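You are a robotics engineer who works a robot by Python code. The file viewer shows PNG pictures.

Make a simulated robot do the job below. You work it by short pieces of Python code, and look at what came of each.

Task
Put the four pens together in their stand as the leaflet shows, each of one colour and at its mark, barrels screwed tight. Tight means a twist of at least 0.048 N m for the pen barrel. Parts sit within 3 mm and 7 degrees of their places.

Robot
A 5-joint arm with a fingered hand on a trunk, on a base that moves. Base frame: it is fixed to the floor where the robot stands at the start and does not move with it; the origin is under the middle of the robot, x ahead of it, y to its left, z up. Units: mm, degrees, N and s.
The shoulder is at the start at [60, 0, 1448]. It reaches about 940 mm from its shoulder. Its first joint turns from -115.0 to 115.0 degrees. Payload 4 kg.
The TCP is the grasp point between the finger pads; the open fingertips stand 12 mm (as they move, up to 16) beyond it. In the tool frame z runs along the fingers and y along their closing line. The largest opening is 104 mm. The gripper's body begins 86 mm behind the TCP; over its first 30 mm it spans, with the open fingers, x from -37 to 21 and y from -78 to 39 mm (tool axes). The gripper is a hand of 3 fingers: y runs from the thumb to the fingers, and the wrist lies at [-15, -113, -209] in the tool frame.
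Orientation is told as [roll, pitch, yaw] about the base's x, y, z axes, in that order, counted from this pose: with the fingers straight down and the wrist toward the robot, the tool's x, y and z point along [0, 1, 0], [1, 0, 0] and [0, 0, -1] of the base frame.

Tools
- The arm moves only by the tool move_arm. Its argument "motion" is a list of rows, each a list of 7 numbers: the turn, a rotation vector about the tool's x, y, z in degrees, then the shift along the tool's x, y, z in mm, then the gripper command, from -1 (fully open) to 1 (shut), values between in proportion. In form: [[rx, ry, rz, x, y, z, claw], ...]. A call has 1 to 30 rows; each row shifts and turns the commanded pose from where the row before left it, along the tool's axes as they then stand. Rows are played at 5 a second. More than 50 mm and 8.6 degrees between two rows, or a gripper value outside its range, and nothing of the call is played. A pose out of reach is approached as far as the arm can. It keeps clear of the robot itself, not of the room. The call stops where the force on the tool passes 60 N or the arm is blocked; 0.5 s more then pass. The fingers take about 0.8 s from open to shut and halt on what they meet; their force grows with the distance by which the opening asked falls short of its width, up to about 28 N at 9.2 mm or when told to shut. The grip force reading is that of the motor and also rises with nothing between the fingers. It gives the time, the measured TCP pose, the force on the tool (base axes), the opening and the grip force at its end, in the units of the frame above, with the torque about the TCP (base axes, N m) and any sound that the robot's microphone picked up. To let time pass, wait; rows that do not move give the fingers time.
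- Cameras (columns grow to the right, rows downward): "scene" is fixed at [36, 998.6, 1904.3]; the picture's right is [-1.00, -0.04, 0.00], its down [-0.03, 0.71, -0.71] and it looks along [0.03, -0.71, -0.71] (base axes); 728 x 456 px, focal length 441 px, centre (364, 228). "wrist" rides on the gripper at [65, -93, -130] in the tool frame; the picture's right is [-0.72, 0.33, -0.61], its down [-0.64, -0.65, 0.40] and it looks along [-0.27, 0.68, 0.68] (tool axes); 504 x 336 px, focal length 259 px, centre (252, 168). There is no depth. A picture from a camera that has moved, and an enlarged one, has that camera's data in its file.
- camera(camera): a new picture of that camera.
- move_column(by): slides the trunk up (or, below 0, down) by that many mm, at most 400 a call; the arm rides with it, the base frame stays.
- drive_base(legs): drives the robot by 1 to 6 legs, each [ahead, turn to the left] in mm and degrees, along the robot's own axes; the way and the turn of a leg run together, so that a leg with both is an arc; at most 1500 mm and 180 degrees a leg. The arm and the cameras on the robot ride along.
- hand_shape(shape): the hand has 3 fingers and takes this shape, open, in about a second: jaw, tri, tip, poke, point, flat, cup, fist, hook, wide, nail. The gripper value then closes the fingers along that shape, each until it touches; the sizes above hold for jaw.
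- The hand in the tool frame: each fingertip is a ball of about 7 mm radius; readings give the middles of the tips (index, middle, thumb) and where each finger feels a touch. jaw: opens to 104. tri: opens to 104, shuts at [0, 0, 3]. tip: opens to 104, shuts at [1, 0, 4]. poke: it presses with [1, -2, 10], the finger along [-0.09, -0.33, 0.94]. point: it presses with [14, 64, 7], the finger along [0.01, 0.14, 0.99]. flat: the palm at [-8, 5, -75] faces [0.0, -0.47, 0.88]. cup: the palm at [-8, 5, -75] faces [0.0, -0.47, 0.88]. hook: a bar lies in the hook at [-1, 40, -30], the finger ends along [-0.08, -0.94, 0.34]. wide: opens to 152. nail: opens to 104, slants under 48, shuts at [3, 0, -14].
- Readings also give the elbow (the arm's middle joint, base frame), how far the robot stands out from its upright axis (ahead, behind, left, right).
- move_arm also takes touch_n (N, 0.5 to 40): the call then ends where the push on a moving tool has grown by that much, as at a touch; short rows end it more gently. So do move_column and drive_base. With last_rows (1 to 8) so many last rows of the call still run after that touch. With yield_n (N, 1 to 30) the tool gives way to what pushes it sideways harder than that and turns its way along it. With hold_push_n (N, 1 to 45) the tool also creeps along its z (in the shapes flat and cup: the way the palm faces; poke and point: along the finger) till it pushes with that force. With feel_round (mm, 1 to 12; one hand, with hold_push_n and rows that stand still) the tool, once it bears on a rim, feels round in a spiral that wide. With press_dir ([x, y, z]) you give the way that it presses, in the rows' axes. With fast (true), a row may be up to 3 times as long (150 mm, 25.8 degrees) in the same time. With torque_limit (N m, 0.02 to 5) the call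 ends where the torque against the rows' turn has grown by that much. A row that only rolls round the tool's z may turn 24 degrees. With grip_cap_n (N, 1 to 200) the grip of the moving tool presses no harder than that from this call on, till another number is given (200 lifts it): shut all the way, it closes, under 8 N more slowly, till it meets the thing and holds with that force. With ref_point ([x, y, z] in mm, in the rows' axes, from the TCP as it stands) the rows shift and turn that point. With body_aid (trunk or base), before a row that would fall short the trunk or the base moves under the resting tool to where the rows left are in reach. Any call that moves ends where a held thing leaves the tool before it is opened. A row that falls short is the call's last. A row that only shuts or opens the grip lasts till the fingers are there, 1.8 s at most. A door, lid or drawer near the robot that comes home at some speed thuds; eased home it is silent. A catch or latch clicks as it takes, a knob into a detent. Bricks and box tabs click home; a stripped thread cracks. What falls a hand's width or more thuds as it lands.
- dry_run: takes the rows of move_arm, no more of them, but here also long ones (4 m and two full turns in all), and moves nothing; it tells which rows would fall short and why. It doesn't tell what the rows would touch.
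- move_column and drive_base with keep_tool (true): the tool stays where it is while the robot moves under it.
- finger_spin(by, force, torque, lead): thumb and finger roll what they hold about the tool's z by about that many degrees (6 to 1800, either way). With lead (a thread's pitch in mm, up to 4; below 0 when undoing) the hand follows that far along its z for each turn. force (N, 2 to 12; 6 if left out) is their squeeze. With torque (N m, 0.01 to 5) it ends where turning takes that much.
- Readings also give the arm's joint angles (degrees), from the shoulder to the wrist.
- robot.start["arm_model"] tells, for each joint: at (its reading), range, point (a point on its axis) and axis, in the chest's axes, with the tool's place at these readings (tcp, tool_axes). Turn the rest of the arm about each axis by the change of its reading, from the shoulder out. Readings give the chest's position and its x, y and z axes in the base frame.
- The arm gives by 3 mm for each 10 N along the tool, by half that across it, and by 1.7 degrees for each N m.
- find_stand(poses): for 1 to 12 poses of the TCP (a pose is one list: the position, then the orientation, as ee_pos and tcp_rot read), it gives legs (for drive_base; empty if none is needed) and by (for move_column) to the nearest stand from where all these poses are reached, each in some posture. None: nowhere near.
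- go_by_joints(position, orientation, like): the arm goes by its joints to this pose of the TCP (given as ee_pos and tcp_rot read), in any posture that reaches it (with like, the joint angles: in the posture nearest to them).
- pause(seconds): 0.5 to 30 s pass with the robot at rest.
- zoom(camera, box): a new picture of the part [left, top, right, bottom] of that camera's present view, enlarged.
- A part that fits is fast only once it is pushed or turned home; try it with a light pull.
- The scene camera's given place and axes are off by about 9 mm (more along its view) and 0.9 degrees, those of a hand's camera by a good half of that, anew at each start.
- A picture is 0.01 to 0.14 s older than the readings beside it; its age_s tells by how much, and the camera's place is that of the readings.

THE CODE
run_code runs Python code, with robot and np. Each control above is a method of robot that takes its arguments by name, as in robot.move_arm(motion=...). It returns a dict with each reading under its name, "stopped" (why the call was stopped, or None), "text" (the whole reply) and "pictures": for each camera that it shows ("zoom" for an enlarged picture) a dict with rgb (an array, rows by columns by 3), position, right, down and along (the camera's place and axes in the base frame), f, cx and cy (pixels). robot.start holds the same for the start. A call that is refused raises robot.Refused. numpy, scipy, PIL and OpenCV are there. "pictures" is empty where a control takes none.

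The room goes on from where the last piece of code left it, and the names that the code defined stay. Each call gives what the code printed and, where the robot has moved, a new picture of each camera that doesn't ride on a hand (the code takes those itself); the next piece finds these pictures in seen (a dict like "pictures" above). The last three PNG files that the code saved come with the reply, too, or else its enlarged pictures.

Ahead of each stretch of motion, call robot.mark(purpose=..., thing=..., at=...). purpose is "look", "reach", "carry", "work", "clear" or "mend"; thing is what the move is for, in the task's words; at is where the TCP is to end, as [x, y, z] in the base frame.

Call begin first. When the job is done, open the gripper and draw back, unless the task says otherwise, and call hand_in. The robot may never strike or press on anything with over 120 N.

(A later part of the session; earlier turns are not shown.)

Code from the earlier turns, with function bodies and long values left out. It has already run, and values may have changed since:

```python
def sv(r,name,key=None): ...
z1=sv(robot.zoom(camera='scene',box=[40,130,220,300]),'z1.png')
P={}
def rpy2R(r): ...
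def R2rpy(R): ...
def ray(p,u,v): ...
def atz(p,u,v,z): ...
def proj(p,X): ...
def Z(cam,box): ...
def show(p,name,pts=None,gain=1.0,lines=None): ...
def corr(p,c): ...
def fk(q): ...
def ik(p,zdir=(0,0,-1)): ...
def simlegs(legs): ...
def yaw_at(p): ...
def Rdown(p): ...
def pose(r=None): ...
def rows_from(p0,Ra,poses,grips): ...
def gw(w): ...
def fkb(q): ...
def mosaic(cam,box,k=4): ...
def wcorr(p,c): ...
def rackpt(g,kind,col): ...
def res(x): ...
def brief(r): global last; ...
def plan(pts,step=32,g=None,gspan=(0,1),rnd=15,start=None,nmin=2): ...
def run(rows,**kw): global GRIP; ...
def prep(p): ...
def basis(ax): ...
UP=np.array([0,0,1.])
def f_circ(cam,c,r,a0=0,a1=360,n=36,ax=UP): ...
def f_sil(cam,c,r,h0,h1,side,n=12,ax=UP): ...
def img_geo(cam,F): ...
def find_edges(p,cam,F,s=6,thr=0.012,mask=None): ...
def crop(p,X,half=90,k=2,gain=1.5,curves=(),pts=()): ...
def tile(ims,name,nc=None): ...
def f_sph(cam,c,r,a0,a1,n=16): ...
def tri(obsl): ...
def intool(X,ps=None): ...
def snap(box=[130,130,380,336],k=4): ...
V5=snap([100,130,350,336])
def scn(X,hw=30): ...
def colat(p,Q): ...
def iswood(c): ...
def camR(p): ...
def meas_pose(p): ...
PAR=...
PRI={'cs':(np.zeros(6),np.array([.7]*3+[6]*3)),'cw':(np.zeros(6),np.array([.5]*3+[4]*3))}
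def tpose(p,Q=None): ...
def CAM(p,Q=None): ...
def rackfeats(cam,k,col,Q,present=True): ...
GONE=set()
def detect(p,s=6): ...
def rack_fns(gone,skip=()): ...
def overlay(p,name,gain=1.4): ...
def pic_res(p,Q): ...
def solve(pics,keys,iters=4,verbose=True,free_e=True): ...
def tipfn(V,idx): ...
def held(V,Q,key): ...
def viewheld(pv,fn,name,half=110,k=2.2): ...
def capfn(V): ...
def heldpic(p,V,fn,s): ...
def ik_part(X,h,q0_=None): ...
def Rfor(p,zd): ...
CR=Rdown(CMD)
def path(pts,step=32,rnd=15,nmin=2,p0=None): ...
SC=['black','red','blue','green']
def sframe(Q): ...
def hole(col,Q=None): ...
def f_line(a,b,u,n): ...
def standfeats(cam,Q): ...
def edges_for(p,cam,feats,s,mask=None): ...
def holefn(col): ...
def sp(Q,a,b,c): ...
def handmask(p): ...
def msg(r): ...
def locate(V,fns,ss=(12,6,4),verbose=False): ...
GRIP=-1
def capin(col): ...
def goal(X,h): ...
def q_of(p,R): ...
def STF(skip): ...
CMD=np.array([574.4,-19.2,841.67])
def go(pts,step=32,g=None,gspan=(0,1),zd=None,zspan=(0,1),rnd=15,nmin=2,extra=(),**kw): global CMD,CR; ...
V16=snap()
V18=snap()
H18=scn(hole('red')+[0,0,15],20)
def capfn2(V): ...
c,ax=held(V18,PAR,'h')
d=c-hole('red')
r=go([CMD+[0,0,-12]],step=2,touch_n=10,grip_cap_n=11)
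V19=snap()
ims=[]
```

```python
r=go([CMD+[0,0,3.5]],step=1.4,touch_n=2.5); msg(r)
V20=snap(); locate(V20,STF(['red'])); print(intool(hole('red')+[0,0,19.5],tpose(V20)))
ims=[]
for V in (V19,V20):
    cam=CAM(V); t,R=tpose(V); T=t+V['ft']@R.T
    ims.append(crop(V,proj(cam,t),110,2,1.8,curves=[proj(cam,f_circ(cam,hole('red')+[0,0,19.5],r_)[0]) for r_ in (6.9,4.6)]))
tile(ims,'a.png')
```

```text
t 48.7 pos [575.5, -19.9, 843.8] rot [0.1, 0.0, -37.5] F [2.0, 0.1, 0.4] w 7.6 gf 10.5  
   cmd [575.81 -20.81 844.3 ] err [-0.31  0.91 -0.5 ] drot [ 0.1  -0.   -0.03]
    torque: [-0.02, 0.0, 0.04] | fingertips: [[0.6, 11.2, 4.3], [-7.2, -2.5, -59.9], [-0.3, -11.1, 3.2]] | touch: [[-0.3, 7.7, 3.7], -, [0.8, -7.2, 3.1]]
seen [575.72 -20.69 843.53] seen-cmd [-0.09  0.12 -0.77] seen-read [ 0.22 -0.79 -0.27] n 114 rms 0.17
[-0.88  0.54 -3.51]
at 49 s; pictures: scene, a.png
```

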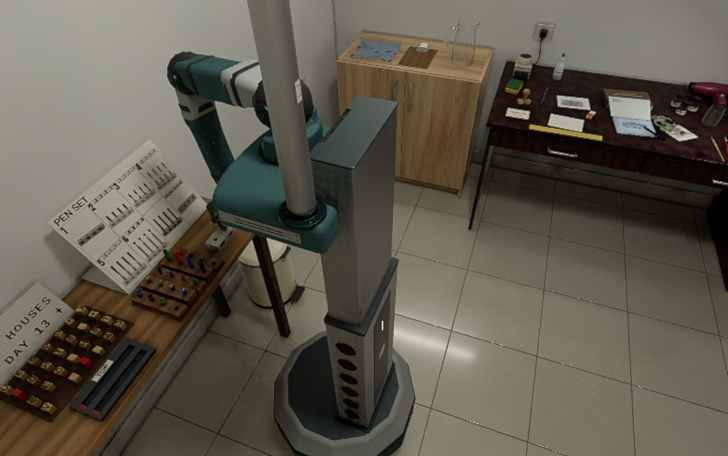

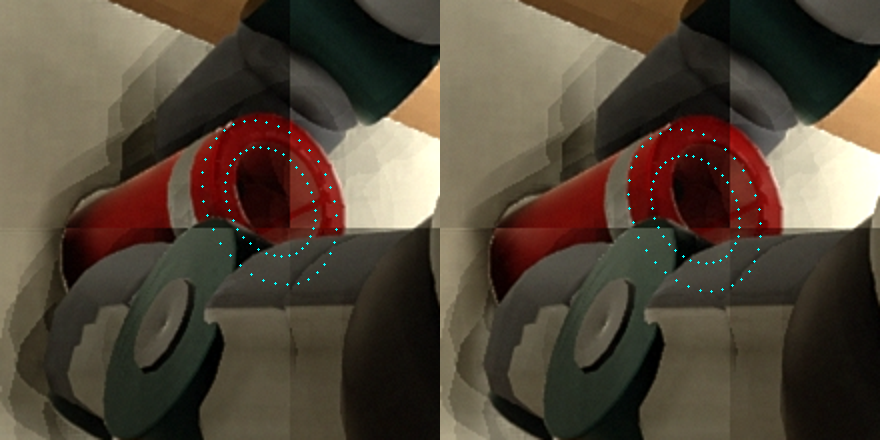

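```python
r=run([[0,0,0,0,0,0,1]]*10,hold_push_n=16,grip_cap_n=14); msg(r)
V21=snap(); locate(V21,STF(['red'])); print(intool(hole('red')+[0,0,19.5],tpose(V21)))
ims=[]
for V in (V19,V21):
    cam=CAM(V); t,R=tpose(V); T=t+V['ft']@R.T
    ims.append(crop(V,proj(cam,t),110,2,1.8,curves=[proj(cam,f_circ(cam,hole('red')+[0,0,19.5],r_)[0]) for r_ in (6.9,4.6)]))
tile(ims,'a.png')
```

```text
t 50.9 pos [575.6, -20.4, 839.3] rot [0.1, -0.1, -37.5] F [-0.7, 0.0, 16.8] w 9.6 gf 13.9  
    mean force: [0.12, 0.49, 14.0] | torque: [0.11, 0.01, 0.01] | fingertips: [[1.5, 10.2, 3.8], [-7.2, -2.5, -59.9], [-0.3, -11.1, 3.2]] | touch: [[1.2, 7.0, 6.6], -, [1.5, -10.4, 6.2]]
seen [575.78 -21.26 839.65] seen-cmd [-0.04 -0.45 -4.65] seen-read [ 0.18 -0.86  0.35] n 116 rms 0.21
[-0.45  0.17 -7.39]
at 51 s; pictures: scene, a.png
```

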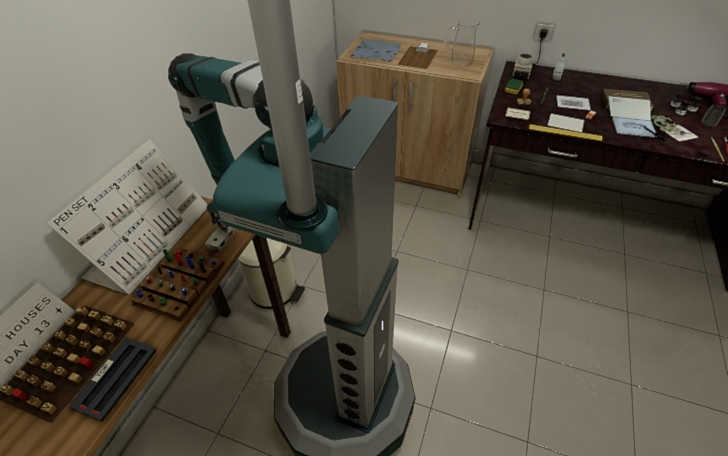

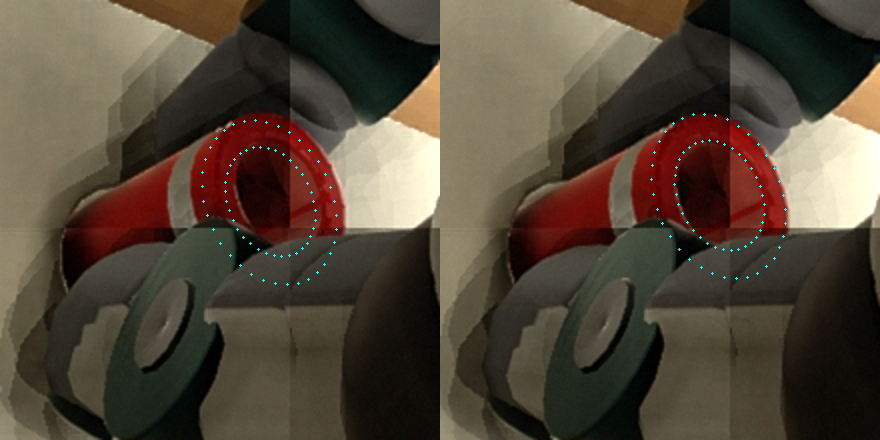

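```python
r=run([[0,0,0,0,0,-2.5,1],[0,0,0,0,0,-2,1],[0,0,0,0,0,0,1],[0,0,0,0,0,0,1]],grip_cap_n=9); msg(r)
r=run([[0,0,0,0,0,-1.2,1]]*3,touch_n=3); msg(r)
V22=snap(); locate(V22,STF(['red'])); print(intool(hole('red')+[0,0,19.5],tpose(V22)))
ims=[]
for V in (V21,V22):
    cam=CAM(V); t,R=tpose(V); T=t+V['ft']@R.T
    ims.append(crop(V,proj(cam,t),110,2,1.8,curves=[proj(cam,f_circ(cam,hole('red')+[0,0,19.5],r_)[0]) for r_ in (6.9,4.6)]))
tile(ims,'a.png')
```

```text
t 51.8 pos [575.6, -20.2, 839.6] rot [0.1, 0.0, -37.5] F [-0.4, 1.3, 6.8] w 9.3 gf 9.5  
    mean force: [0.33, 0.88, 6.21] | torque: [0.01, -0.03, 0.02] | fingertips: [[1.5, 10.2, 3.8], [-7.2, -2.5, -59.9], [-0.3, -11.1, 3.2]] | touch: [[0.8, 7.5, 4.7], -, [1.2, -6.9, 3.2]]
t 52.8 pos [574.2, -20.8, 842.5] rot [0.1, 0.1, -37.5] F [0.2, -0.2, -0.6] w 9.8 gf 8.9  
    torque: [-0.01, -0.01, -0.01] | fingertips: [[0.6, 11.3, 4.1], [-7.2, -2.5, -59.9], [-0.3, -11.1, 3.2]] | touch: [[-0.5, 5.9, 3.5], -, [1.1, -6.9, 2.7]]
seen [575.25 -20.98 841.92] seen-cmd [-0.56 -0.17 -2.38] seen-read [ 1.05 -0.18 -0.58] n 114 rms 0.17
[-0.36  0.73 -5.12]
at 53 s; pictures: scene, a.png
```

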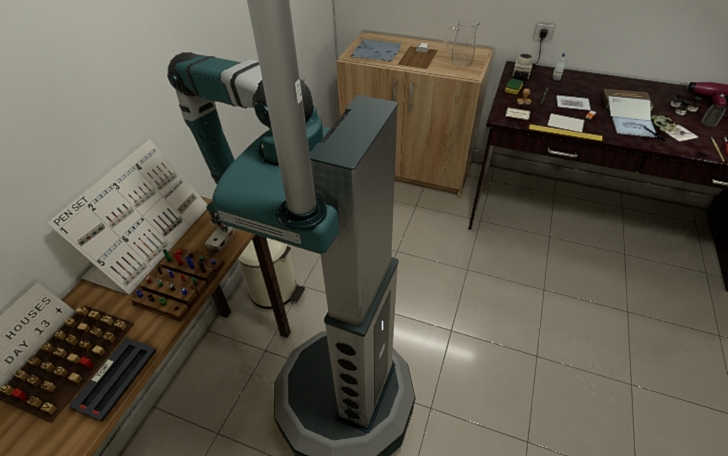

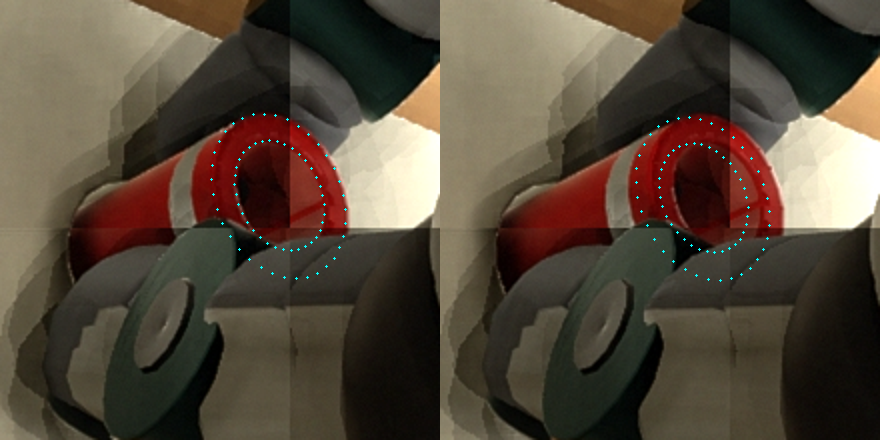

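```python
CMD=np.array([575.81,-20.81,842.4])
robot.mark(purpose='mend',thing='red pen cap',at=(CMD+[0,0,3]).tolist())
r=run([[0,0,0,0,0,1.5,1],[0,0,0,0,0,0,gw(19)],[0,0,0,0.2,0,-2.2,gw(19)],[0,0,0,0,0,-2.2,gw(19)],[0,0,0,0,0,0,gw(19)],[0,0,0,0,0,0,1]],grip_cap_n=7); msg(r)
CMD=CMD+CR@[0.2,0,-2.9]
V23=snap(); locate(V23,STF(['red'])); print(intool(hole('red')+[0,0,19.5],tpose(V23)))
robot.mark(purpose='work',thing='red pen cap',at=CMD.tolist())
r=run([[0,0,0,0,0,0,1]]*10,hold_push_n=22,grip_cap_n=15); msg(r)
V24=snap(); locate(V24,STF(['red'])); print(intool(hole('red')+[0,0,19.5],tpose(V24)))
def cmpv(Vs,col,circ,name='a.png',half=110,k=2,gain=1.8,at=None):
    ims=[]
    for V in Vs:
        cam=CAM(V); t,R=tpose(V)
        ims.append(crop(V,proj(cam,t if at is None else t+R@at),half,k,gain,curves=[proj(cam,f_circ(cam,hole(col)+[0,0,z],r_)[0]) for z,r_ in circ]))
    tile(ims,name)
cmpv([V23,V24],'red',[(19.5,6.9),(19.5,4.6)])
```

```text
t 55.4 pos [574.6, -18.8, 845.2] rot [0.0, 0.1, -37.5] F [0.5, -0.1, -0.6] w 10.6 gf 6.9  
    mean force: [0.0, -0.26, 0.13] | torque: [-0.02, 0.01, -0.01] | fingertips: [[0.6, 11.3, 4.1], [-9.2, -2.9, -49.7], [-0.3, -12.8, 2.4]] | touch: [[0.4, 6.1, 4.2], -, [1.5, -6.9, 2.0]]
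seen [574.69 -21.12 844.95] seen-cmd [-1.25 -0.47 -0.35] seen-read [ 0.09 -2.32 -0.25] n 111 rms 0.20
[ 0.09  1.09 -2.09]
t 57.5 pos [577.0, -21.3, 839.6] rot [0.1, -0.4, -37.6] F [-1.3, -2.3, 20.2] w 9.6 gf 14.7  
    mean force: [-1.08, -1.28, 17.22] | torque: [-0.05, 0.0, -0.03] | fingertips: [[0.3, 8.9, 3.1], [-8.6, -2.4, -59.1], [0.0, -11.2, 2.6]] | touch: [[2.5, 6.9, 5.5], -, [0.4, -9.9, 5.1]]
seen [575.99 -22.2  839.34] seen-cmd [ 0.06 -1.55 -5.96] seen-read [-1.01 -0.9  -0.26] n 118 rms 0.19
[ 0.17 -0.54 -7.71]
at 58 s; pictures: scene, a.png
```

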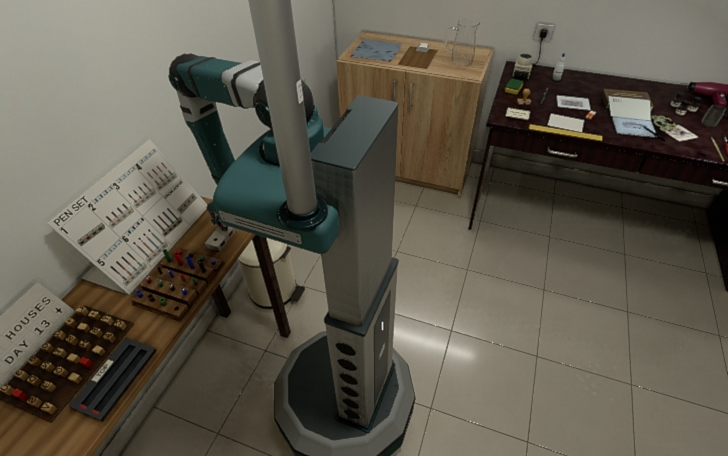

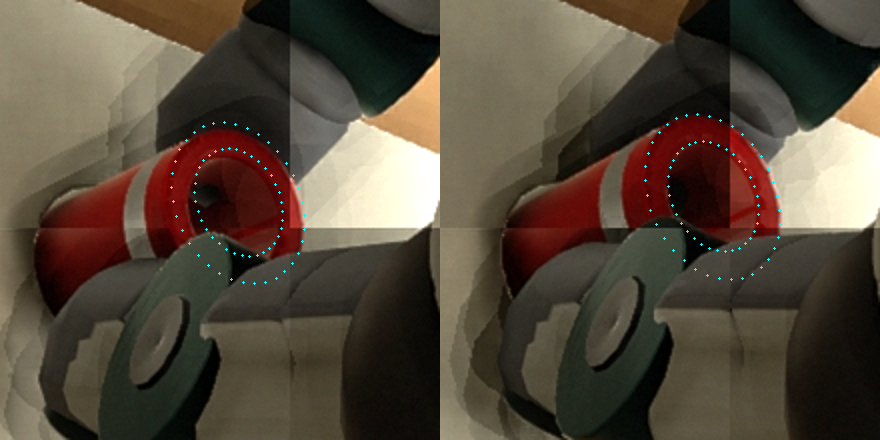

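```python
r=run([[0,0,0,0,0,-3,1],[0,0,0,0,0,-3,1],[0,0,0,0,0,-2.5,1],[0,0,0,0,0,-2,1],[0,0,0,0,0,-1.3,1]],touch_n=3,grip_cap_n=9); msg(r)
V25=snap(); locate(V25,STF(['red'])); print(intool(hole('red')+[0,0,19.5],tpose(V25)))
cmpv([V24,V25],'red',[(19.5,6.9),(19.5,4.6)])
```

```text
t 58.5 pos [575.0, -21.4, 840.9] rot [0.0, -0.1, -37.5] F [0.6, -2.0, 0.8] w 8.3 gf 9.9 STOP stopped in row 2: the force on the tool changed by as much as was asked; the commanded pose now lies on the row's line, as far along as the tool got
    torque: [-0.03, -0.01, 0.01] | fingertips: [[1.0, 9.5, 3.7], [-8.6, -2.4, -59.1], [0.0, -11.2, 2.6]] | touch: [[0.5, 5.2, 4.0], -, [0.1, -8.4, 2.0]] | stopped in row 2: the force on the tool changed by as much as was asked; the commanded pose now lies on the row's line, as far along as the tool got
seen [575.93 -21.79 840.51] seen-cmd [-0.01 -1.13 -4.79] seen-read [ 0.93 -0.39 -0.39] n 116 rms 0.18
[-0.13 -0.28 -6.54]
at 58 s; pictures: scene, a.png
```

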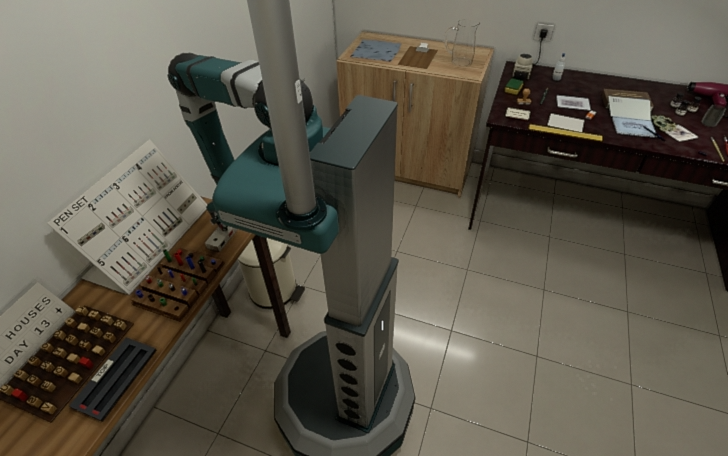

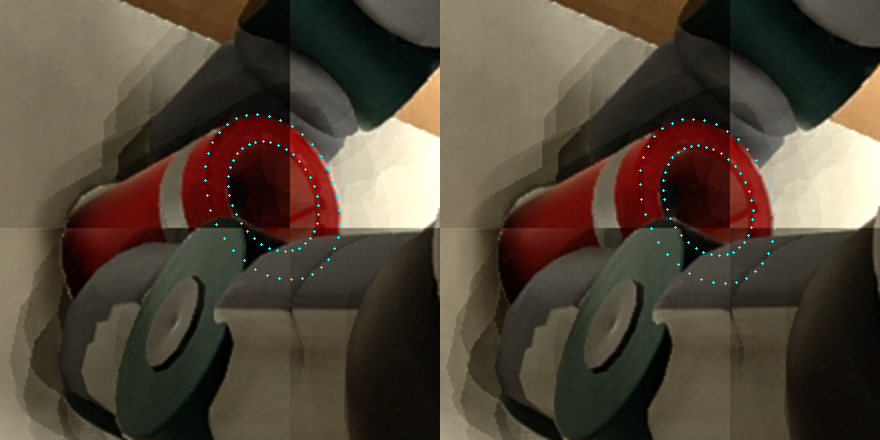

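```python
CMD=np.array([575.94,-20.66,840.9])
r=go([CMD+[0,0,3.6]],step=1.4,touch_n=3); msg(r)
V26=snap(); locate(V26,STF(['red'])); print(intool(hole('red')+[0,0,19.5],tpose(V26)))
cmpv([V25,V26],'red',[(19.5,6.9),(19.5,4.6)])
```

```text
t 59.6 pos [576.6, -21.7, 842.9] rot [0.1, 0.0, -37.5] F [2.1, -1.3, -0.3] w 7.7 gf 9.0  
   cmd [575.94 -20.66 844.5 ] err [ 0.66 -1.04 -1.6 ] drot [ 0.1  -0.   -0.05]
    torque: [-0.02, -0.04, -0.03] | fingertips: [[1.0, 9.5, 3.7], [-8.6, -2.4, -59.1], [-1.0, -10.9, 2.9]] | touch: [[1.2, 4.4, 3.6], -, [-0.5, -7.7, 2.7]]
seen [575.82 -20.95 842.53] seen-cmd [-0.12 -0.29 -1.97] seen-read [-0.78  0.75 -0.37] n 112 rms 0.19
[-0.73  0.3  -4.51]
at 60 s; pictures: scene, a.png
```

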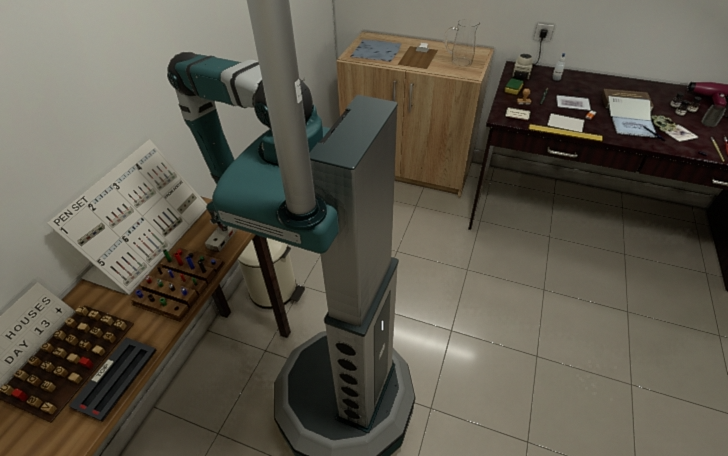

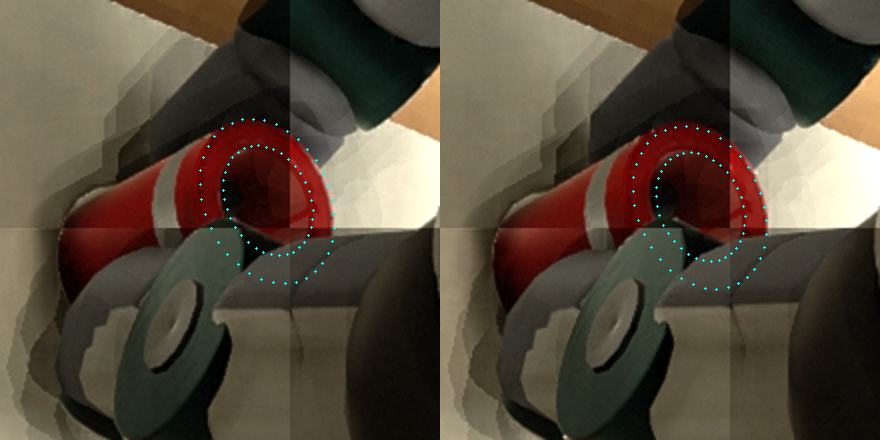

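```python
r=go([CMD+[0,0,3]],step=1.4,touch_n=3); msg(r)
V27=snap(); locate(V27,STF(['red'])); print(intool(hole('red')+[0,0,19.5],tpose(V27)))
cmpv([V26,V27],'red',[(19.5,6.9),(19.5,4.6)])
```

```text
t 60.7 pos [574.7, -20.1, 845.3] rot [0.0, 0.0, -37.5] F [2.0, -1.3, 0.4] w 7.7 gf 9.0  
   cmd [575.94 -20.66 847.5 ] err [-1.24  0.56 -2.2 ] drot [-0.   -0.   -0.05]
    torque: [-0.03, -0.01, 0.01] | fingertips: [[1.0, 9.5, 3.7], [-8.6, -2.4, -59.1], [-1.0, -10.9, 2.9]] | touch: [[1.0, 4.6, 4.5], -, [0.0, -8.0, 1.6]]
seen [575.06 -21.32 846.14] seen-cmd [-0.88 -0.66 -1.36] seen-read [ 0.36 -1.22  0.84] n 113 rms 0.18
[ 0.02  0.67 -0.9 ]
at 61 s; pictures: scene, a.png
```

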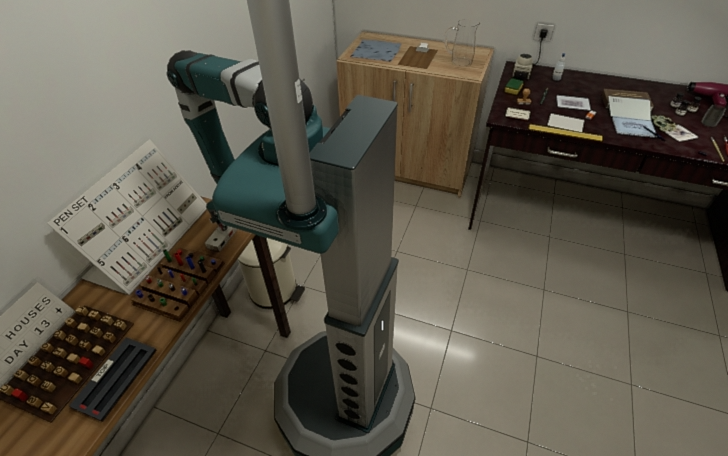

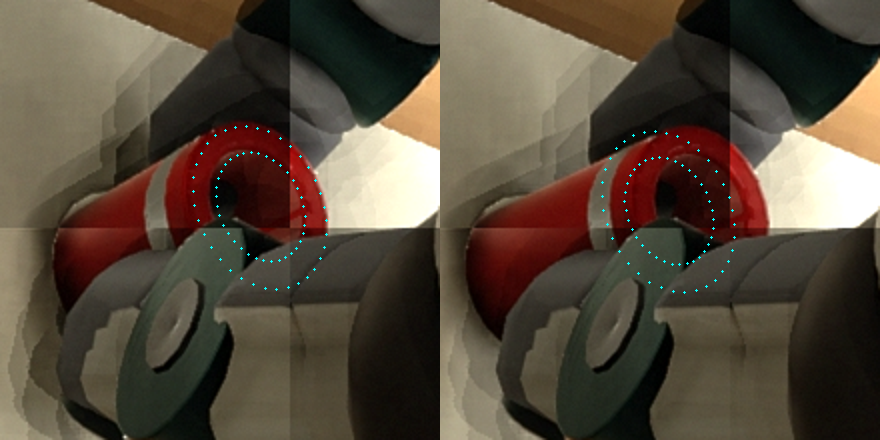

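```python
robot.mark(purpose='carry',thing='red pen cap',at=[575.9,-20.9,841])
r=go([CMD+[0.3,0,-8]],step=2.5,touch_n=5); msg(r)
PIN=np.array([-0.2,0.3])
def tcp_for(X,ztool,xy=None):
    xy=PIN if xy is None else xy
    return goal(X,[xy[0],xy[1],ztool])[0]
def opening(w): return [0,0,0,0,0,0,gw(w)]
def go2(pre,pts,**kw):
    """like go, with still rows (grip changes) played first in the same call"""
    global GRIP,PRE
    PRE=[[float(x) for x in e] for e in pre]; GRIP=PRE[-1][6]
    try: return go(pts,**kw)
    finally: PRE=[]
PRE=[]
def run(rows,**kw):
    global GRIP
    r=brief(robot.move_arm(motion=PRE+rows,**kw)); GRIP=rows[-1][6]; return r
OFFR=np.array([-0.5,-0.5,-0.8])
X=rackpt(PAR['G'],'cap','green'); hv=tcp_for(X,16)-OFFR
robot.mark(purpose='clear',thing='red pen cap',at=(CMD+[0,0,25]).tolist())
r=go2([opening(21)],[CMD+[0,0,24]],step=14)
V28=snap(); locate(V28,STF(['red']))
for s_ in(8,4): qs=[heldpic(V28,V28,lambda V:capin('red'),s_)]; solve(qs,['k'],4,s_==4,free_e=False)
cmpv([V28],'red',[(19.5,6.9),(19.5,4.6),(0,7.5)],at=np.array([0,0,25.]))
# leaflet plane, from pictures already taken
for nm,o in [('leaf bottom-left',[(CAM(V5),(583,94)),(CAM(P[0]),(72,215))])]:
    Xl,e=tri(o); print(nm,Xl,e)
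nn_=np.array([np.cos(np.radians(-18)),np.sin(np.radians(-18)),0]); print('n of leaflet foot',Xl@nn_,'far column',rackpt(PAR['G'],'cap','blue')@nn_)
Cz=CAM(z1); tt_=np.array([-nn_[1],nn_[0],0]); d=ray(Cz,126,248); Xt=Cz['position']+d*((Xl-Cz['position'])@tt_)/(d@tt_); print('leaflet top',Xt,Xt@nn_)
```

```text
t 62.5 pos [575.8, -21.6, 841.0] rot [0.0, 0.1, -37.6] F [1.2, -0.8, 0.4] w 8.3 gf 8.9 STOP stopped in row 5: the force on the tool changed by as much as was asked; the commanded pose now lies on the row's line, as far along as the tool got
   cmd [576.18 -20.66 841.01] err [-0.38 -0.94 -0.01] drot [-0.    0.1  -0.18]
    torque: [-0.02, -0.01, 0.03] | fingertips: [[1.0, 9.5, 3.7], [-8.6, -2.4, -59.1], [-1.0, -10.9, 2.9]] | touch: [[1.0, 4.7, 3.8], -, [-0.3, -8.1, 3.1]] | stopped in row 5: the force on the tool changed by as much as was asked; the commanded pose now lies on the row's line, as far along as the tool got
t 64.3 pos [573.7, -22.0, 863.3] rot [0.0, 0.1, -37.6] F [0.1, -0.2, -0.4] w 23.4 gf 0.1  
   cmd [576.18 -20.66 865.01] err [-2.48 -1.34 -1.71] drot [-0.    0.1  -0.17]
seen [574.68 -21.95 863.53] seen-cmd [-1.51 -1.29 -1.48] seen-read [0.98 0.05 0.23] n 88 rms 0.20
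n 30 rms 0.76
  k [-0.1   0.07 19.56 21.46] +- [0.08 0.18 0.26 0.12]
leaf bottom-left [806.48 238.13 804.22] [array([ 0.73, -0.22]), array([0.36, 0.85])]
n of leaflet foot 693.4246767189828 far column 638.3356983117994
leaflet top [ 946.04  192.79 1069.11] 840.1649668859667
at 64 s; pictures: scene, a.png
```

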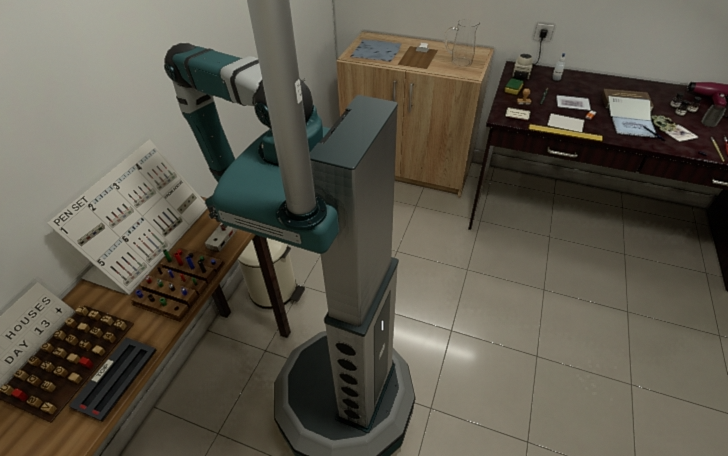

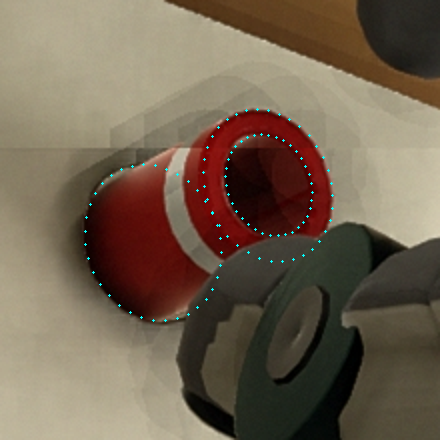

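```python
PAR['hs']=np.array([4.8]); PAR['hp']=np.array([5.3])
_rf=rackfeats
def rackfeats(cam,k,col,Q,present=True):
    if not present and k in('sec','plug'):
        return [('dark',f_circ(cam,rackpt(Q['G'],k,col)-[0,0,Q[k][-2]],Q['hs' if k=='sec' else 'hp'][0],n=24))]
    return _rf(cam,k,col,Q,present)
OFFR=np.array([-0.8,-0.8,-1.3])
def hover_pick(kind,col,ztool=16,zt=903,w=21,pre=None,lift=0):
    X=rackpt(PAR['G'],kind,col); hv=tcp_for(X,ztool)-OFFR
    robot.mark(purpose='reach',thing=f'{col} {NAME[kind]}',at=tcp_for(X,GZ[kind]).tolist())
    d=hv-CMD; d[2]=0; d/=np.linalg.norm(d); pts=[]
    if lift: pts.append(CMD+[0,0,lift])
    a=np.r_[CMD[:2],max(zt,CMD[2]+lift)]+d*45; b=np.r_[hv[:2],max(zt,hv[2]+8)]-d*12
    pts+=[a,b,hv]
    r=go2(pre,pts,step=34,g=gw(w),zd=-UP,rnd=28) if pre else go(pts,step=34,g=gw(w),zd=-UP,rnd=28)
    return look_pick(kind,col)
def look_pick(kind,col,skip=()):
    V=snap([70,130,380,336]); locate(V,rack_fns(GONE,skip),ss=(14,7,4)); X=rackpt(PAR['G'],kind,col); print('part top in tool',intool(X,tpose(V))); return V
NAME={'cap':'pen cap','sec':'grip section','cart':'ink cartridge','bar':'pen barrel','plug':'end plug'}
GZ={'cap':-2.5,'sec':-20,'cart':-4,'bar':-4,'plug':0}
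def partview(V,kind,col,half=110,k=2):
    cam=CAM(V); c=rackpt(PAR['G'],kind,col)
    return crop(V,proj(cam,c-[0,0,8]),half,k,1.6,curves=[proj(cam,F[0]) for _,F in rackfeats(cam,kind,col,PAR)])
V=hover_pick('cap','green'); tile([partview(V,'cap','green')],'a.png')
```

```text
t 67.7 pos [672.6, 283.1, 861.4] rot [-0.1, 0.1, 6.4] F [0.3, -0.5, 1.0] w 23.3 gf 0.1  
   cmd [673.25 284.41 863.39] err [-0.65 -1.31 -1.99] drot [-0.1   0.1   0.07]
seen [673.49 283.44 861.35] seen-cmd [ 0.23 -0.97 -2.03] seen-read [ 0.89  0.34 -0.05] n 107 rms 0.35
part top in tool [ 0.08 -0.7  15.27]
at 68 s; pictures: scene, a.png
```

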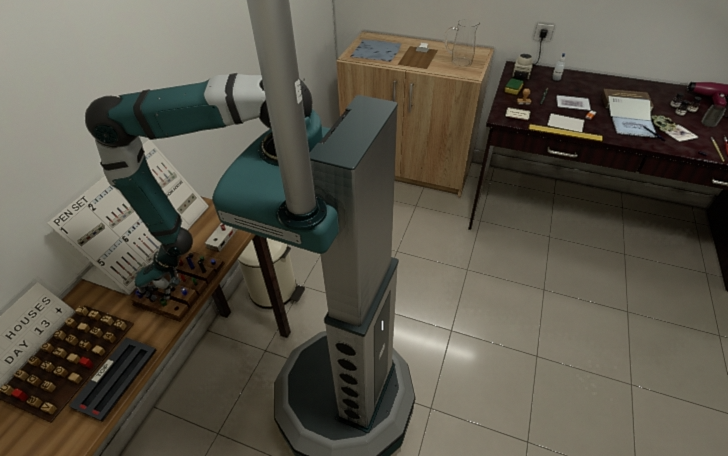

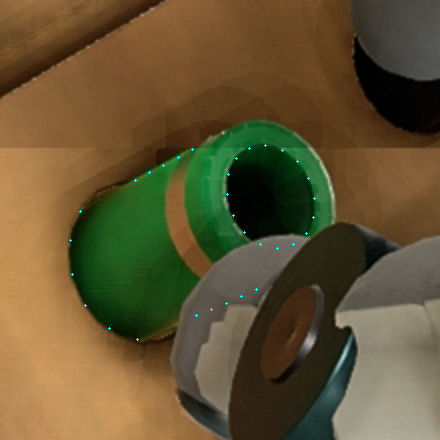

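```python
def descend(kind,col,V,force=7,gain=0.75,tol=0.9,w=None):
    X=rackpt(PAR['G'],kind,col); d=tcp_for(X,GZ[kind])-tpose(V)[0]; d[:2]*=gain
    r=go([CMD+[d[0],d[1],d[2]*.35],CMD+d],step=9,rnd=3,g=None if w is None else gw(w))
    V=look_pick(kind,col); e=intool(X,tpose(V))-np.r_[PIN,GZ[kind]]
    if abs(e[0])>tol or abs(e[1])>1.8 or abs(e[2])>2:
        r=go([CMD+CR@(e*[.8,.8,.8])],step=2,nmin=2,extra=[[0,0,0,0,0,0,1]],grip_cap_n=force)
    else: r=run([[0,0,0,0,0,0,1]],grip_cap_n=force)
    print('   tips',r['fingertips'][0],r['fingertips'][2],'touch',r.get('touch'))
    V2_=look_pick(kind,col,[(kind,col)]); return V,V2_
Va,Vb=descend('cap','green',V); tile([partview(v_,'cap','green') for v_ in(Va,Vb)],'a.png')
```

```text
t 68.7 pos [670.6, 284.2, 844.7] rot [0.0, 0.1, 6.4] F [0.1, 0.9, -0.7] w 23.3 gf 0.0  
   cmd [672.48 284.54 845.62] err [-1.88 -0.34 -0.92] drot [0.   0.1  0.04]
seen [671.39 283.84 844.61] seen-cmd [-1.09 -0.7  -1.01] seen-read [ 0.79 -0.36 -0.09] n 92 rms 0.27
part top in tool [-0.55  1.33 -1.48]
t 69.8 pos [671.0, 284.2, 844.9] rot [0.0, 0.0, 6.4] F [0.5, 0.0, 0.1] w 10.6 gf 7.2  
   tips [1.7, 10.3, 4.0] [0.3, -13.3, 3.0] touch [[1.0, 5.8, 3.4], None, [-0.1, -6.8, 1.6]]
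seen [671.69 283.8  844.94] seen-cmd [-0.79 -0.73 -0.68] seen-read [ 0.69 -0.4   0.04] n 93 rms 0.27
part top in tool [-0.48  1.04 -1.15]
at 70 s; pictures: scene, a.png
```

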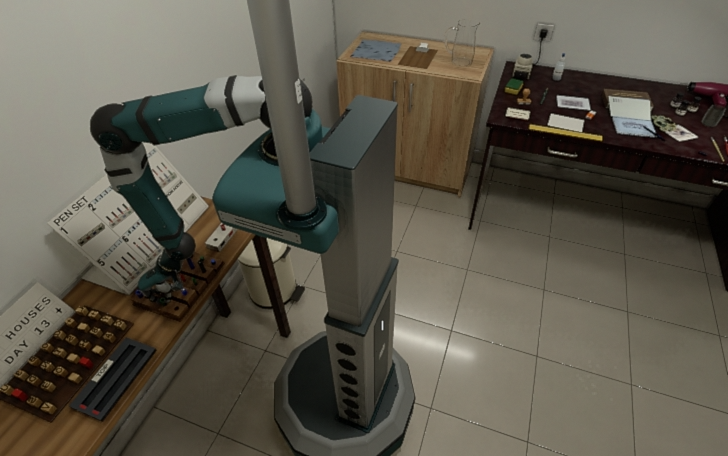

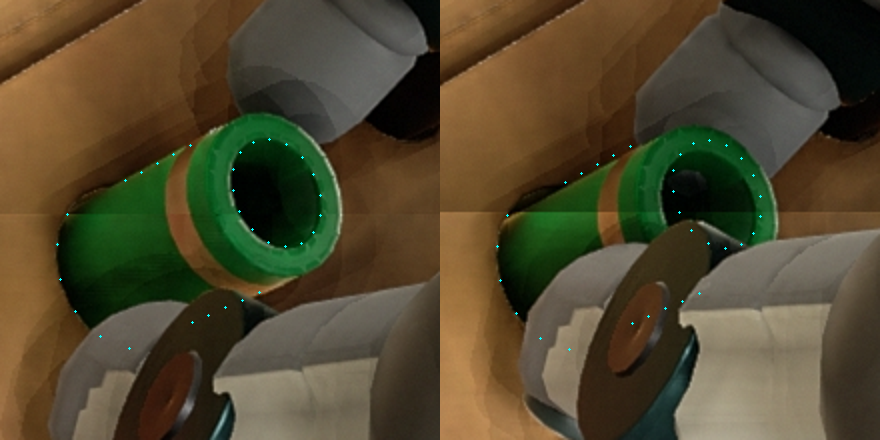

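```python
PIN=np.array([-0.2,-0.4]); PLACED={'red':'cap'}
def held(V,Q,key='g'):
    t,R=tpose(V,Q); h=g2h(Q['g']); ax=R@np.array([h[3]*np.pi/180,h[4]*np.pi/180,-1]); return t+R@h[:3],ax/np.linalg.norm(ax)
def g2h(g): return np.r_[g[:2]-np.radians(g[3:])*(g[2]-3.5),g[2:]]
LC=42.0
def capfn3(V):
    def fn(cam,Q):
        c,ax=held(V,Q); r=Q['cap'][0]
        return [('any',f_sil(cam,c,r,4.5,9,1,4,ax)),('any',f_sil(cam,c,r,5,32,-1,16,ax)),('any',f_circ(cam,c,6.3,-55,55,10,ax)),('any',f_circ(cam,c+ax*LC,Q['cap'][1],-170,-40,8,ax))]
    return fn
def fit_held(V,fn,zb,ss=(5,4,3),sz=0.5,starts=None,xy=None,sxy=0.6):
    xy=PIN if xy is None else xy; best=None
    PRI['g']=(np.r_[xy,zb,0,0],np.array([sxy,sxy,sz,3,3]))
    for t0 in starts or [(0,0),(0,-2.5),(0,2.5),(2,0),(-2,0)]:
        PAR['g']=np.r_[xy,zb,t0]
        for s_ in ss: q=heldpic(V,V,fn,s_); solve([q],['g'],3,False,free_e=False)
        r=pic_res(q,PAR); sc=np.exp(-r**2/2).sum()-0.5*(((PAR['g']-PRI['g'][0])/PRI['g'][1])**2).sum()
        if best is None or sc>best[0]: best=(sc,PAR['g'].copy(),len(r))
    PAR['g']=best[1]; c,ax=held(V,PAR); print('held',best[1],'score %.1f/%d'%(best[0],best[2]),'end in tool',g2h(best[1])[:3],'axis',ax[:2]*57.3); return c,ax
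def heldview(V,fn,half=130,k=2,up=15,circ=(),gain=1.5):
    cam=CAM(V); c,ax=held(V,PAR)
    return crop(V,proj(cam,c+ax*up),half,k,gain,curves=[proj(cam,F[0]) for _,F in fn(V)(cam,PAR)]+[proj(cam,f_circ(cam,X,r_)[0]) for X,r_ in circ])
OFFS=np.array([-0.8,-0.8,-1.3])
def carry(kind,col,zb,zhov,lift,zt,ty=0):
    """zb: the part's lower end below the TCP; zhov: its height at the hover"""
    GONE.add((kind,col)); h=g2h(np.r_[PIN,zb,0,ty]); pt,Rt=ik_part(np.r_[hole(col)[:2],zhov],h); hv=pt-OFFS
    robot.mark(purpose='carry',thing=f'{col} {NAME[kind]}',at=pt.tolist())
    go([CMD+[0,0,lift]],step=14)
    d=hv-CMD; d[2]=0; L=np.linalg.norm(d); d/=L
    pts=[np.r_[CMD[:2],max(zt,CMD[2]+3)]+d*20,np.r_[hv[:2],max(zt-12,hv[2]+14)]-d*min(45,L*.3),hv+[0,0,12]-d*3,hv]
    r=go(pts,step=34,zd=Rt[:,2],rnd=25); print('   tips',r['fingertips'][0],r['fingertips'][2],'touch',r.get('touch'))
    return look_stand(col)
def look_stand(col=None):
    V=snap([70,130,380,336]); locate(V,STF(list(PLACED)+[col]),ss=(14,7,4)); return V
ztop=intool(rackpt(PAR['G'],'cap','green'),tpose(Vb))[2]; zb=ztop+LC; ZS=PAR['St'][4]
V=carry('cap','green',zb,ZS+8,28,931,ty=-1.5)
c,ax=fit_held(V,capfn3,zb); print('end - hole',c-hole('green'))
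tile([heldview(V,capfn3,circ=[(hole('green'),7.5)])],'a.png')
```

```text
t 70.9 pos [673.0, 284.4, 873.7] rot [0.0, 0.1, 6.4] F [-0.5, -0.1, 0.7] w 8.2 gf 6.8  
   cmd [672.48 284.54 873.62] err [ 0.52 -0.14  0.08] drot [0.   0.1  0.04]
t 75.2 pos [545.1, -114.5, 878.1] rot [0.1, 1.6, -49.4] F [-0.5, 0.5, 0.5] w 8.2 gf 7.1  
   cmd [ 545.88 -116.25  877.7 ] err [-0.78  1.75  0.4 ] drot [ 0.1   0.1  -0.11]
   tips [1.6, 10.7, 3.6] [0.8, -14.1, 2.6] touch [[1.9, 4.7, 3.9], None, [0.4, -8.1, 2.9]]
seen [ 544.77 -115.3   876.76] seen-cmd [-1.11  0.95 -0.93] seen-read [-0.33 -0.8  -1.34] n 74 rms 0.36
held [ 0.33 -0.17 41.08  2.73 -2.5 ] score 27.7/34 end in tool [-1.46  1.47 41.08] axis [1.26 2.43]
end - hole [-0.58  0.33  8.1 ]
at 75 s; pictures: scene, a.png
```

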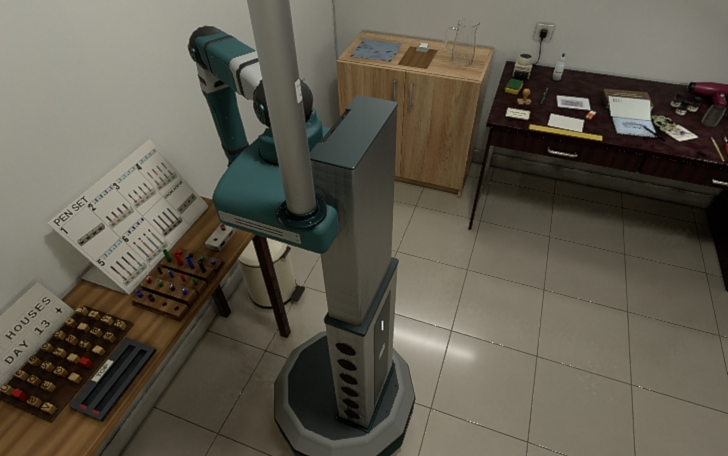

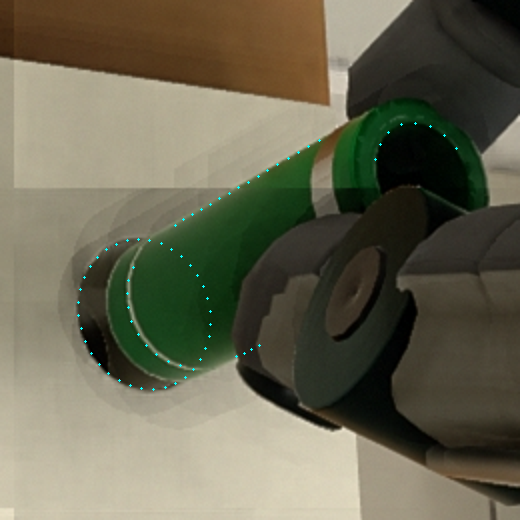

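```python
def iscol(c,col):
    r,g,b=c.T
    if col=='red': return (r>2.0*g)&(r>2.0*b)
    if col=='green': return (g>1.35*r)&(g>1.15*b)
    if col=='blue': return (b>1.5*r)&(b>1.25*g)
    return (c.max(1)<60)&(c.max(1)<1.5*c.min(1)+4)
_ef=edges_for
def edges_for(p,cam,feats,s,mask=None):
    e,nn,ok=_ef(p,cam,feats,s,mask); i=0
    for typ,F in feats:
        n=len(F[0]); sl=slice(i,i+n); i+=n
        if typ in SC:
            o=colat(p,e[sl]+4*nn[sl]); i_=colat(p,e[sl]-3*nn[sl])
            if typ=='black': ok[sl]&=(i_.sum(1)<0.8*o.sum(1))&iscol(i_,typ)
            else: ok[sl]&=iscol(i_,typ)&~iscol(o,typ)
    return e,nn,ok
def capfn4(col):
  def mk(V):
    def fn(cam,Q):
        c,ax=held(V,Q); r=Q['cap'][0]
        return [(col,f_sil(cam,c,r,4.5,9,1,4,ax)),(col,f_sil(cam,c,r,5,32,-1,16,ax)),(col,f_circ(cam,c,6.3,-55,55,12,ax)),('in',f_circ(cam,c+ax*LC,Q['cap'][1],-170,-40,8,ax))]
    return fn
  return mk
ST=[(0,0),(0,-2.5),(0,2.5),(2,0),(-2,0),(-2,2)]
c,ax=fit_held(V,capfn4('green'),zb,ss=(9,5,3),starts=ST); print('end - hole',c-hole('green'),zb)
tile([heldview(V,capfn4('green'),circ=[(hole('green'),7.5)])],'a.png')
```

```text
held [ 0.53 -0.41 41.03  1.09  0.95] score 20.9/26 end in tool [-0.18 -1.03 41.03] axis [ 2.26 -1.25]
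end - hole [-1.23  3.06  8.23] 40.850786572521535
at 75 s; pictures: a.png
```

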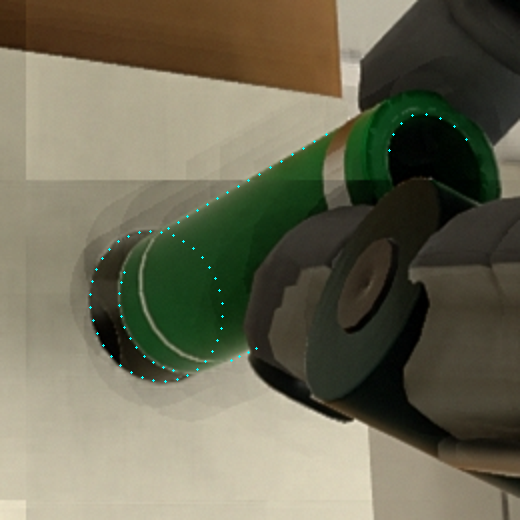

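```python
def align(V,X,step=4,tiltgain=1.0,**kw):
    """bring the held part's end to X, upright"""
    t,R=tpose(V); g=PAR['g'].copy(); h=g2h(g); h[3:]*=tiltgain; pt,Rt=ik_part(np.array(X,float),h)
    zd=CR[:,2]+Rt[:,2]-R[:,2]*0-CR[:,2]; d=pt-t
    return go([CMD+[d[0],d[1],d[2]*.5],CMD+d],step=step,rnd=2,zd=zd,zspan=(0,.7),nmin=3,**kw)
align(V,hole('green')+[0,0,2.5],tiltgain=0.5)
V=look_stand('green'); c,ax=fit_held(V,capfn4('green'),zb,ss=(6,4,3),starts=[PAR['g'][3:]]); print('end - hole',c-hole('green'))
tile([heldview(V,capfn4('green'),circ=[(hole('green'),7.5)])],'a.png')
```

```text
t 76.0 pos [545.9, -117.3, 871.9] rot [0.3, -0.5, -50.2] F [0.7, -0.3, 0.2] w 8.2 gf 7.6  
   cmd [ 546.01 -118.42  872.01] err [-0.11  1.12 -0.11] drot [-0.24 -0.02  0.03]
seen [ 545.28 -118.56  870.92] seen-cmd [-0.72 -0.13 -1.09] seen-read [-0.62 -1.26 -0.98] n 73 rms 0.39
held [ 0.49 -0.37 41.06  1.08  0.45] score 21.1/23 end in tool [-0.21 -0.67 41.06] axis [0.34 0.51]
end - hole [ 0.64 -1.49  2.31]
at 76 s; pictures: scene, a.png
```

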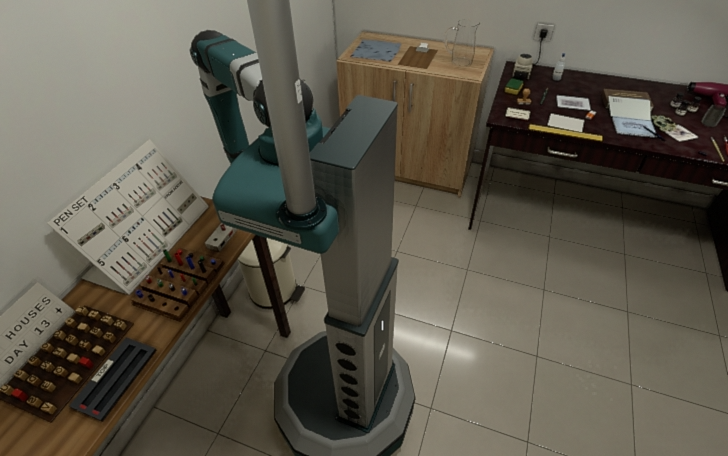

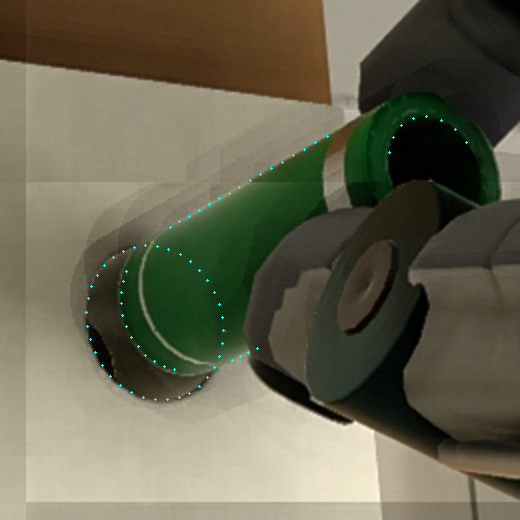

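```python
def insert(dxy,h,depth,touch=6,step=4,**kw):
    r=go([CMD+[dxy[0],dxy[1],-min(1.2,h*.4)],CMD+[dxy[0],dxy[1],-h-depth]],step=step,rnd=0.6,touch_n=touch,**kw)
    print('   tips',r['fingertips'][0],r['fingertips'][2],'touch',r.get('touch')); return r
def insert(dxy,h,depth,touch=6,step=4,**kw):
    """one short row sideways and down, then straight down"""
    global CMD,CR,PRE
    p1=CMD+[dxy[0],dxy[1],-min(1.0,h*.35)]; R1=Rfor(p1,CR[:,2]); PRE=rows_from(CMD,CR,[(p1,R1)],[GRIP]); z0=CMD[2]; CMD,CR=p1,R1
    try: r=go([np.r_[p1[:2],z0-h-depth]],step=step,touch_n=touch,**kw)
    finally: PRE=[]
    print('   tips',r['fingertips'][0],r['fingertips'][2],'touch',r.get('touch')); return r
r=insert([-0.55,1.2],2.3,21.6+5,touch=6,step=5)
V=look_stand('green'); print(intool(hole('green')+[0,0,19.5],tpose(V)))
cmpv([V],'green',[(19.5,6.9),(19.5,4.6),(0,7.5)])
```

```text
t 78.1 pos [543.7, -116.8, 845.6] rot [0.3, -0.6, -50.2] F [0.4, -0.3, 4.0] w 9.5 gf 7.1  
   cmd [ 545.46 -117.22  843.11] err [-1.76  0.42  2.49] drot [-0.24 -0.12 -0.01]
   tips [0.9, 9.4, 4.3] [2.2, -12.8, 2.2] touch [[0.5, 6.0, 4.4], None, [1.1, -6.1, 2.8]]
seen [ 543.83 -117.27  844.77] seen-cmd [-1.62 -0.04  1.66] seen-read [ 0.13 -0.47 -0.83] n 74 rms 0.46
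[ 0.91  0.17 -2.26]
at 78 s; pictures: scene, a.png
```

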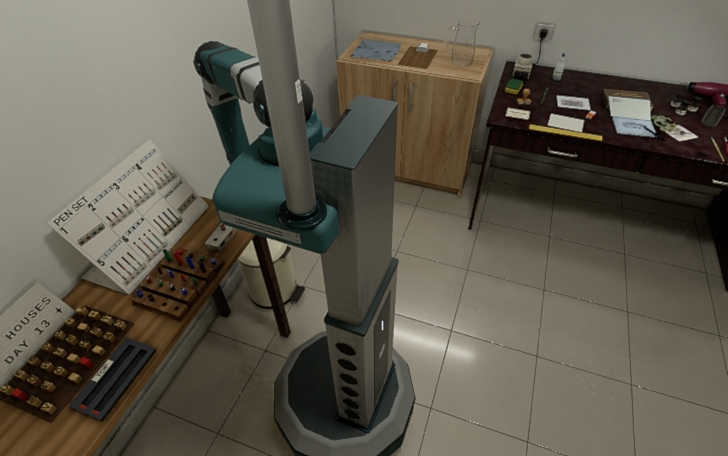

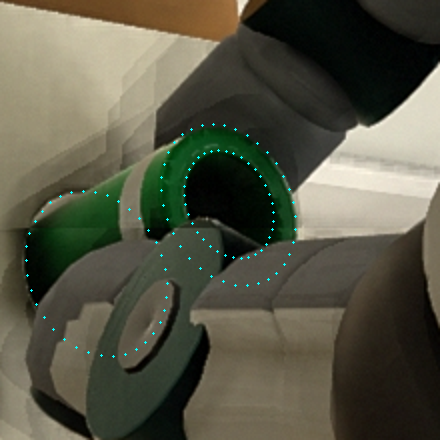

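```python
PLACED['green']='cap'
def release(col,kind,w=21,up=16):
    robot.mark(purpose='clear',thing=f'{col} {NAME[kind]}',at=(CMD+[0,0,up]).tolist())
    return go2([opening(w)],[CMD+[0,0,up]],step=14)
def hover_pick(kind,col,ztool=16,zt=903,w=21,pre=None,lift=0):
    X=rackpt(PAR['G'],kind,col); hv=tcp_for(X,ztool)-OFFR
    robot.mark(purpose='reach',thing=f'{col} {NAME[kind]}',at=tcp_for(X,GZ[kind]).tolist())
    d=hv-CMD; d[2]=0; d/=np.linalg.norm(d)
    pts=[np.r_[CMD[:2],max(zt-15,CMD[2]+12)]+d*15,np.r_[CMD[:2],max(zt,CMD[2]+12)]+d*70,np.r_[hv[:2],max(zt,hv[2]+8)]-d*14,hv]
    go(pts,step=34,g=gw(w),zd=-UP,rnd=28)
    return look_pick(kind,col)
OFFR=np.array([-0.6,-0.8,-1.2]); GZ['cap']=-3
release('green','cap',up=22)
V=look_stand(); cmpv([V],'green',[(19.5,6.9),(19.5,4.6),(0,7.5)],'b.png',at=np.array([0,0,22.]))
V=hover_pick('cap','black'); Va,Vb=descend('cap','black',V,gain=0.6); tile([partview(v_,'cap','black') for v_ in(Va,Vb)],'a.png')
```

```text
t 81.0 pos [543.7, -116.2, 865.0] rot [0.3, -0.6, -50.2] F [0.3, 0.0, 0.1] w 20.2 gf 0.0  
   cmd [ 545.46 -117.22  865.11] err [-1.76  1.02 -0.11] drot [-0.24 -0.12 -0.01]
seen [ 543.75 -117.89  864.6 ] seen-cmd [-1.71 -0.67 -0.52] seen-read [ 0.05 -1.69 -0.4 ] n 75 rms 0.39
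t 85.2 pos [714.5, 268.9, 862.3] rot [0.1, 0.1, 4.0] F [-0.3, 0.3, -0.4] w 20.2 gf 0.1  
   cmd [714.69 271.17 863.29] err [-0.19 -2.27 -0.99] drot [ 0.1   0.1  -0.22]
seen [713.82 270.3  863.52] seen-cmd [-0.87 -0.87  0.24] seen-read [-0.68  1.4   1.22] n 91 rms 0.36
part top in tool [-0.2  -0.08 17.44]
t 86.4 pos [714.8, 271.3, 842.1] rot [0.2, 0.1, 4.0] F [0.3, -0.1, -0.2] w 20.2 gf 0.1  
   cmd [714.85 271.21 842.85] err [-0.05  0.09 -0.75] drot [ 0.2   0.1  -0.22]
seen [714.5  270.99 842.51] seen-cmd [-0.35 -0.22 -0.34] seen-read [-0.3  -0.31  0.41] n 95 rms 0.59
part top in tool [-0.78 -0.87 -3.58]
t 87.7 pos [714.7, 271.3, 842.1] rot [0.2, 0.0, 4.0] F [-0.2, 0.0, 0.6] w 7.5 gf 6.9  
   tips [1.3, 9.9, 4.3] [0.2, -13.8, 3.2] touch [[2.1, 6.4, 4.2], None, [-0.1, -6.9, 3.3]]
seen [714.36 270.93 842.34] seen-cmd [-0.49 -0.28 -0.51] seen-read [-0.34 -0.37  0.24] n 95 rms 0.60
part top in tool [-0.73 -0.72 -3.75]
at 88 s; pictures: scene, b.png, a.png
```

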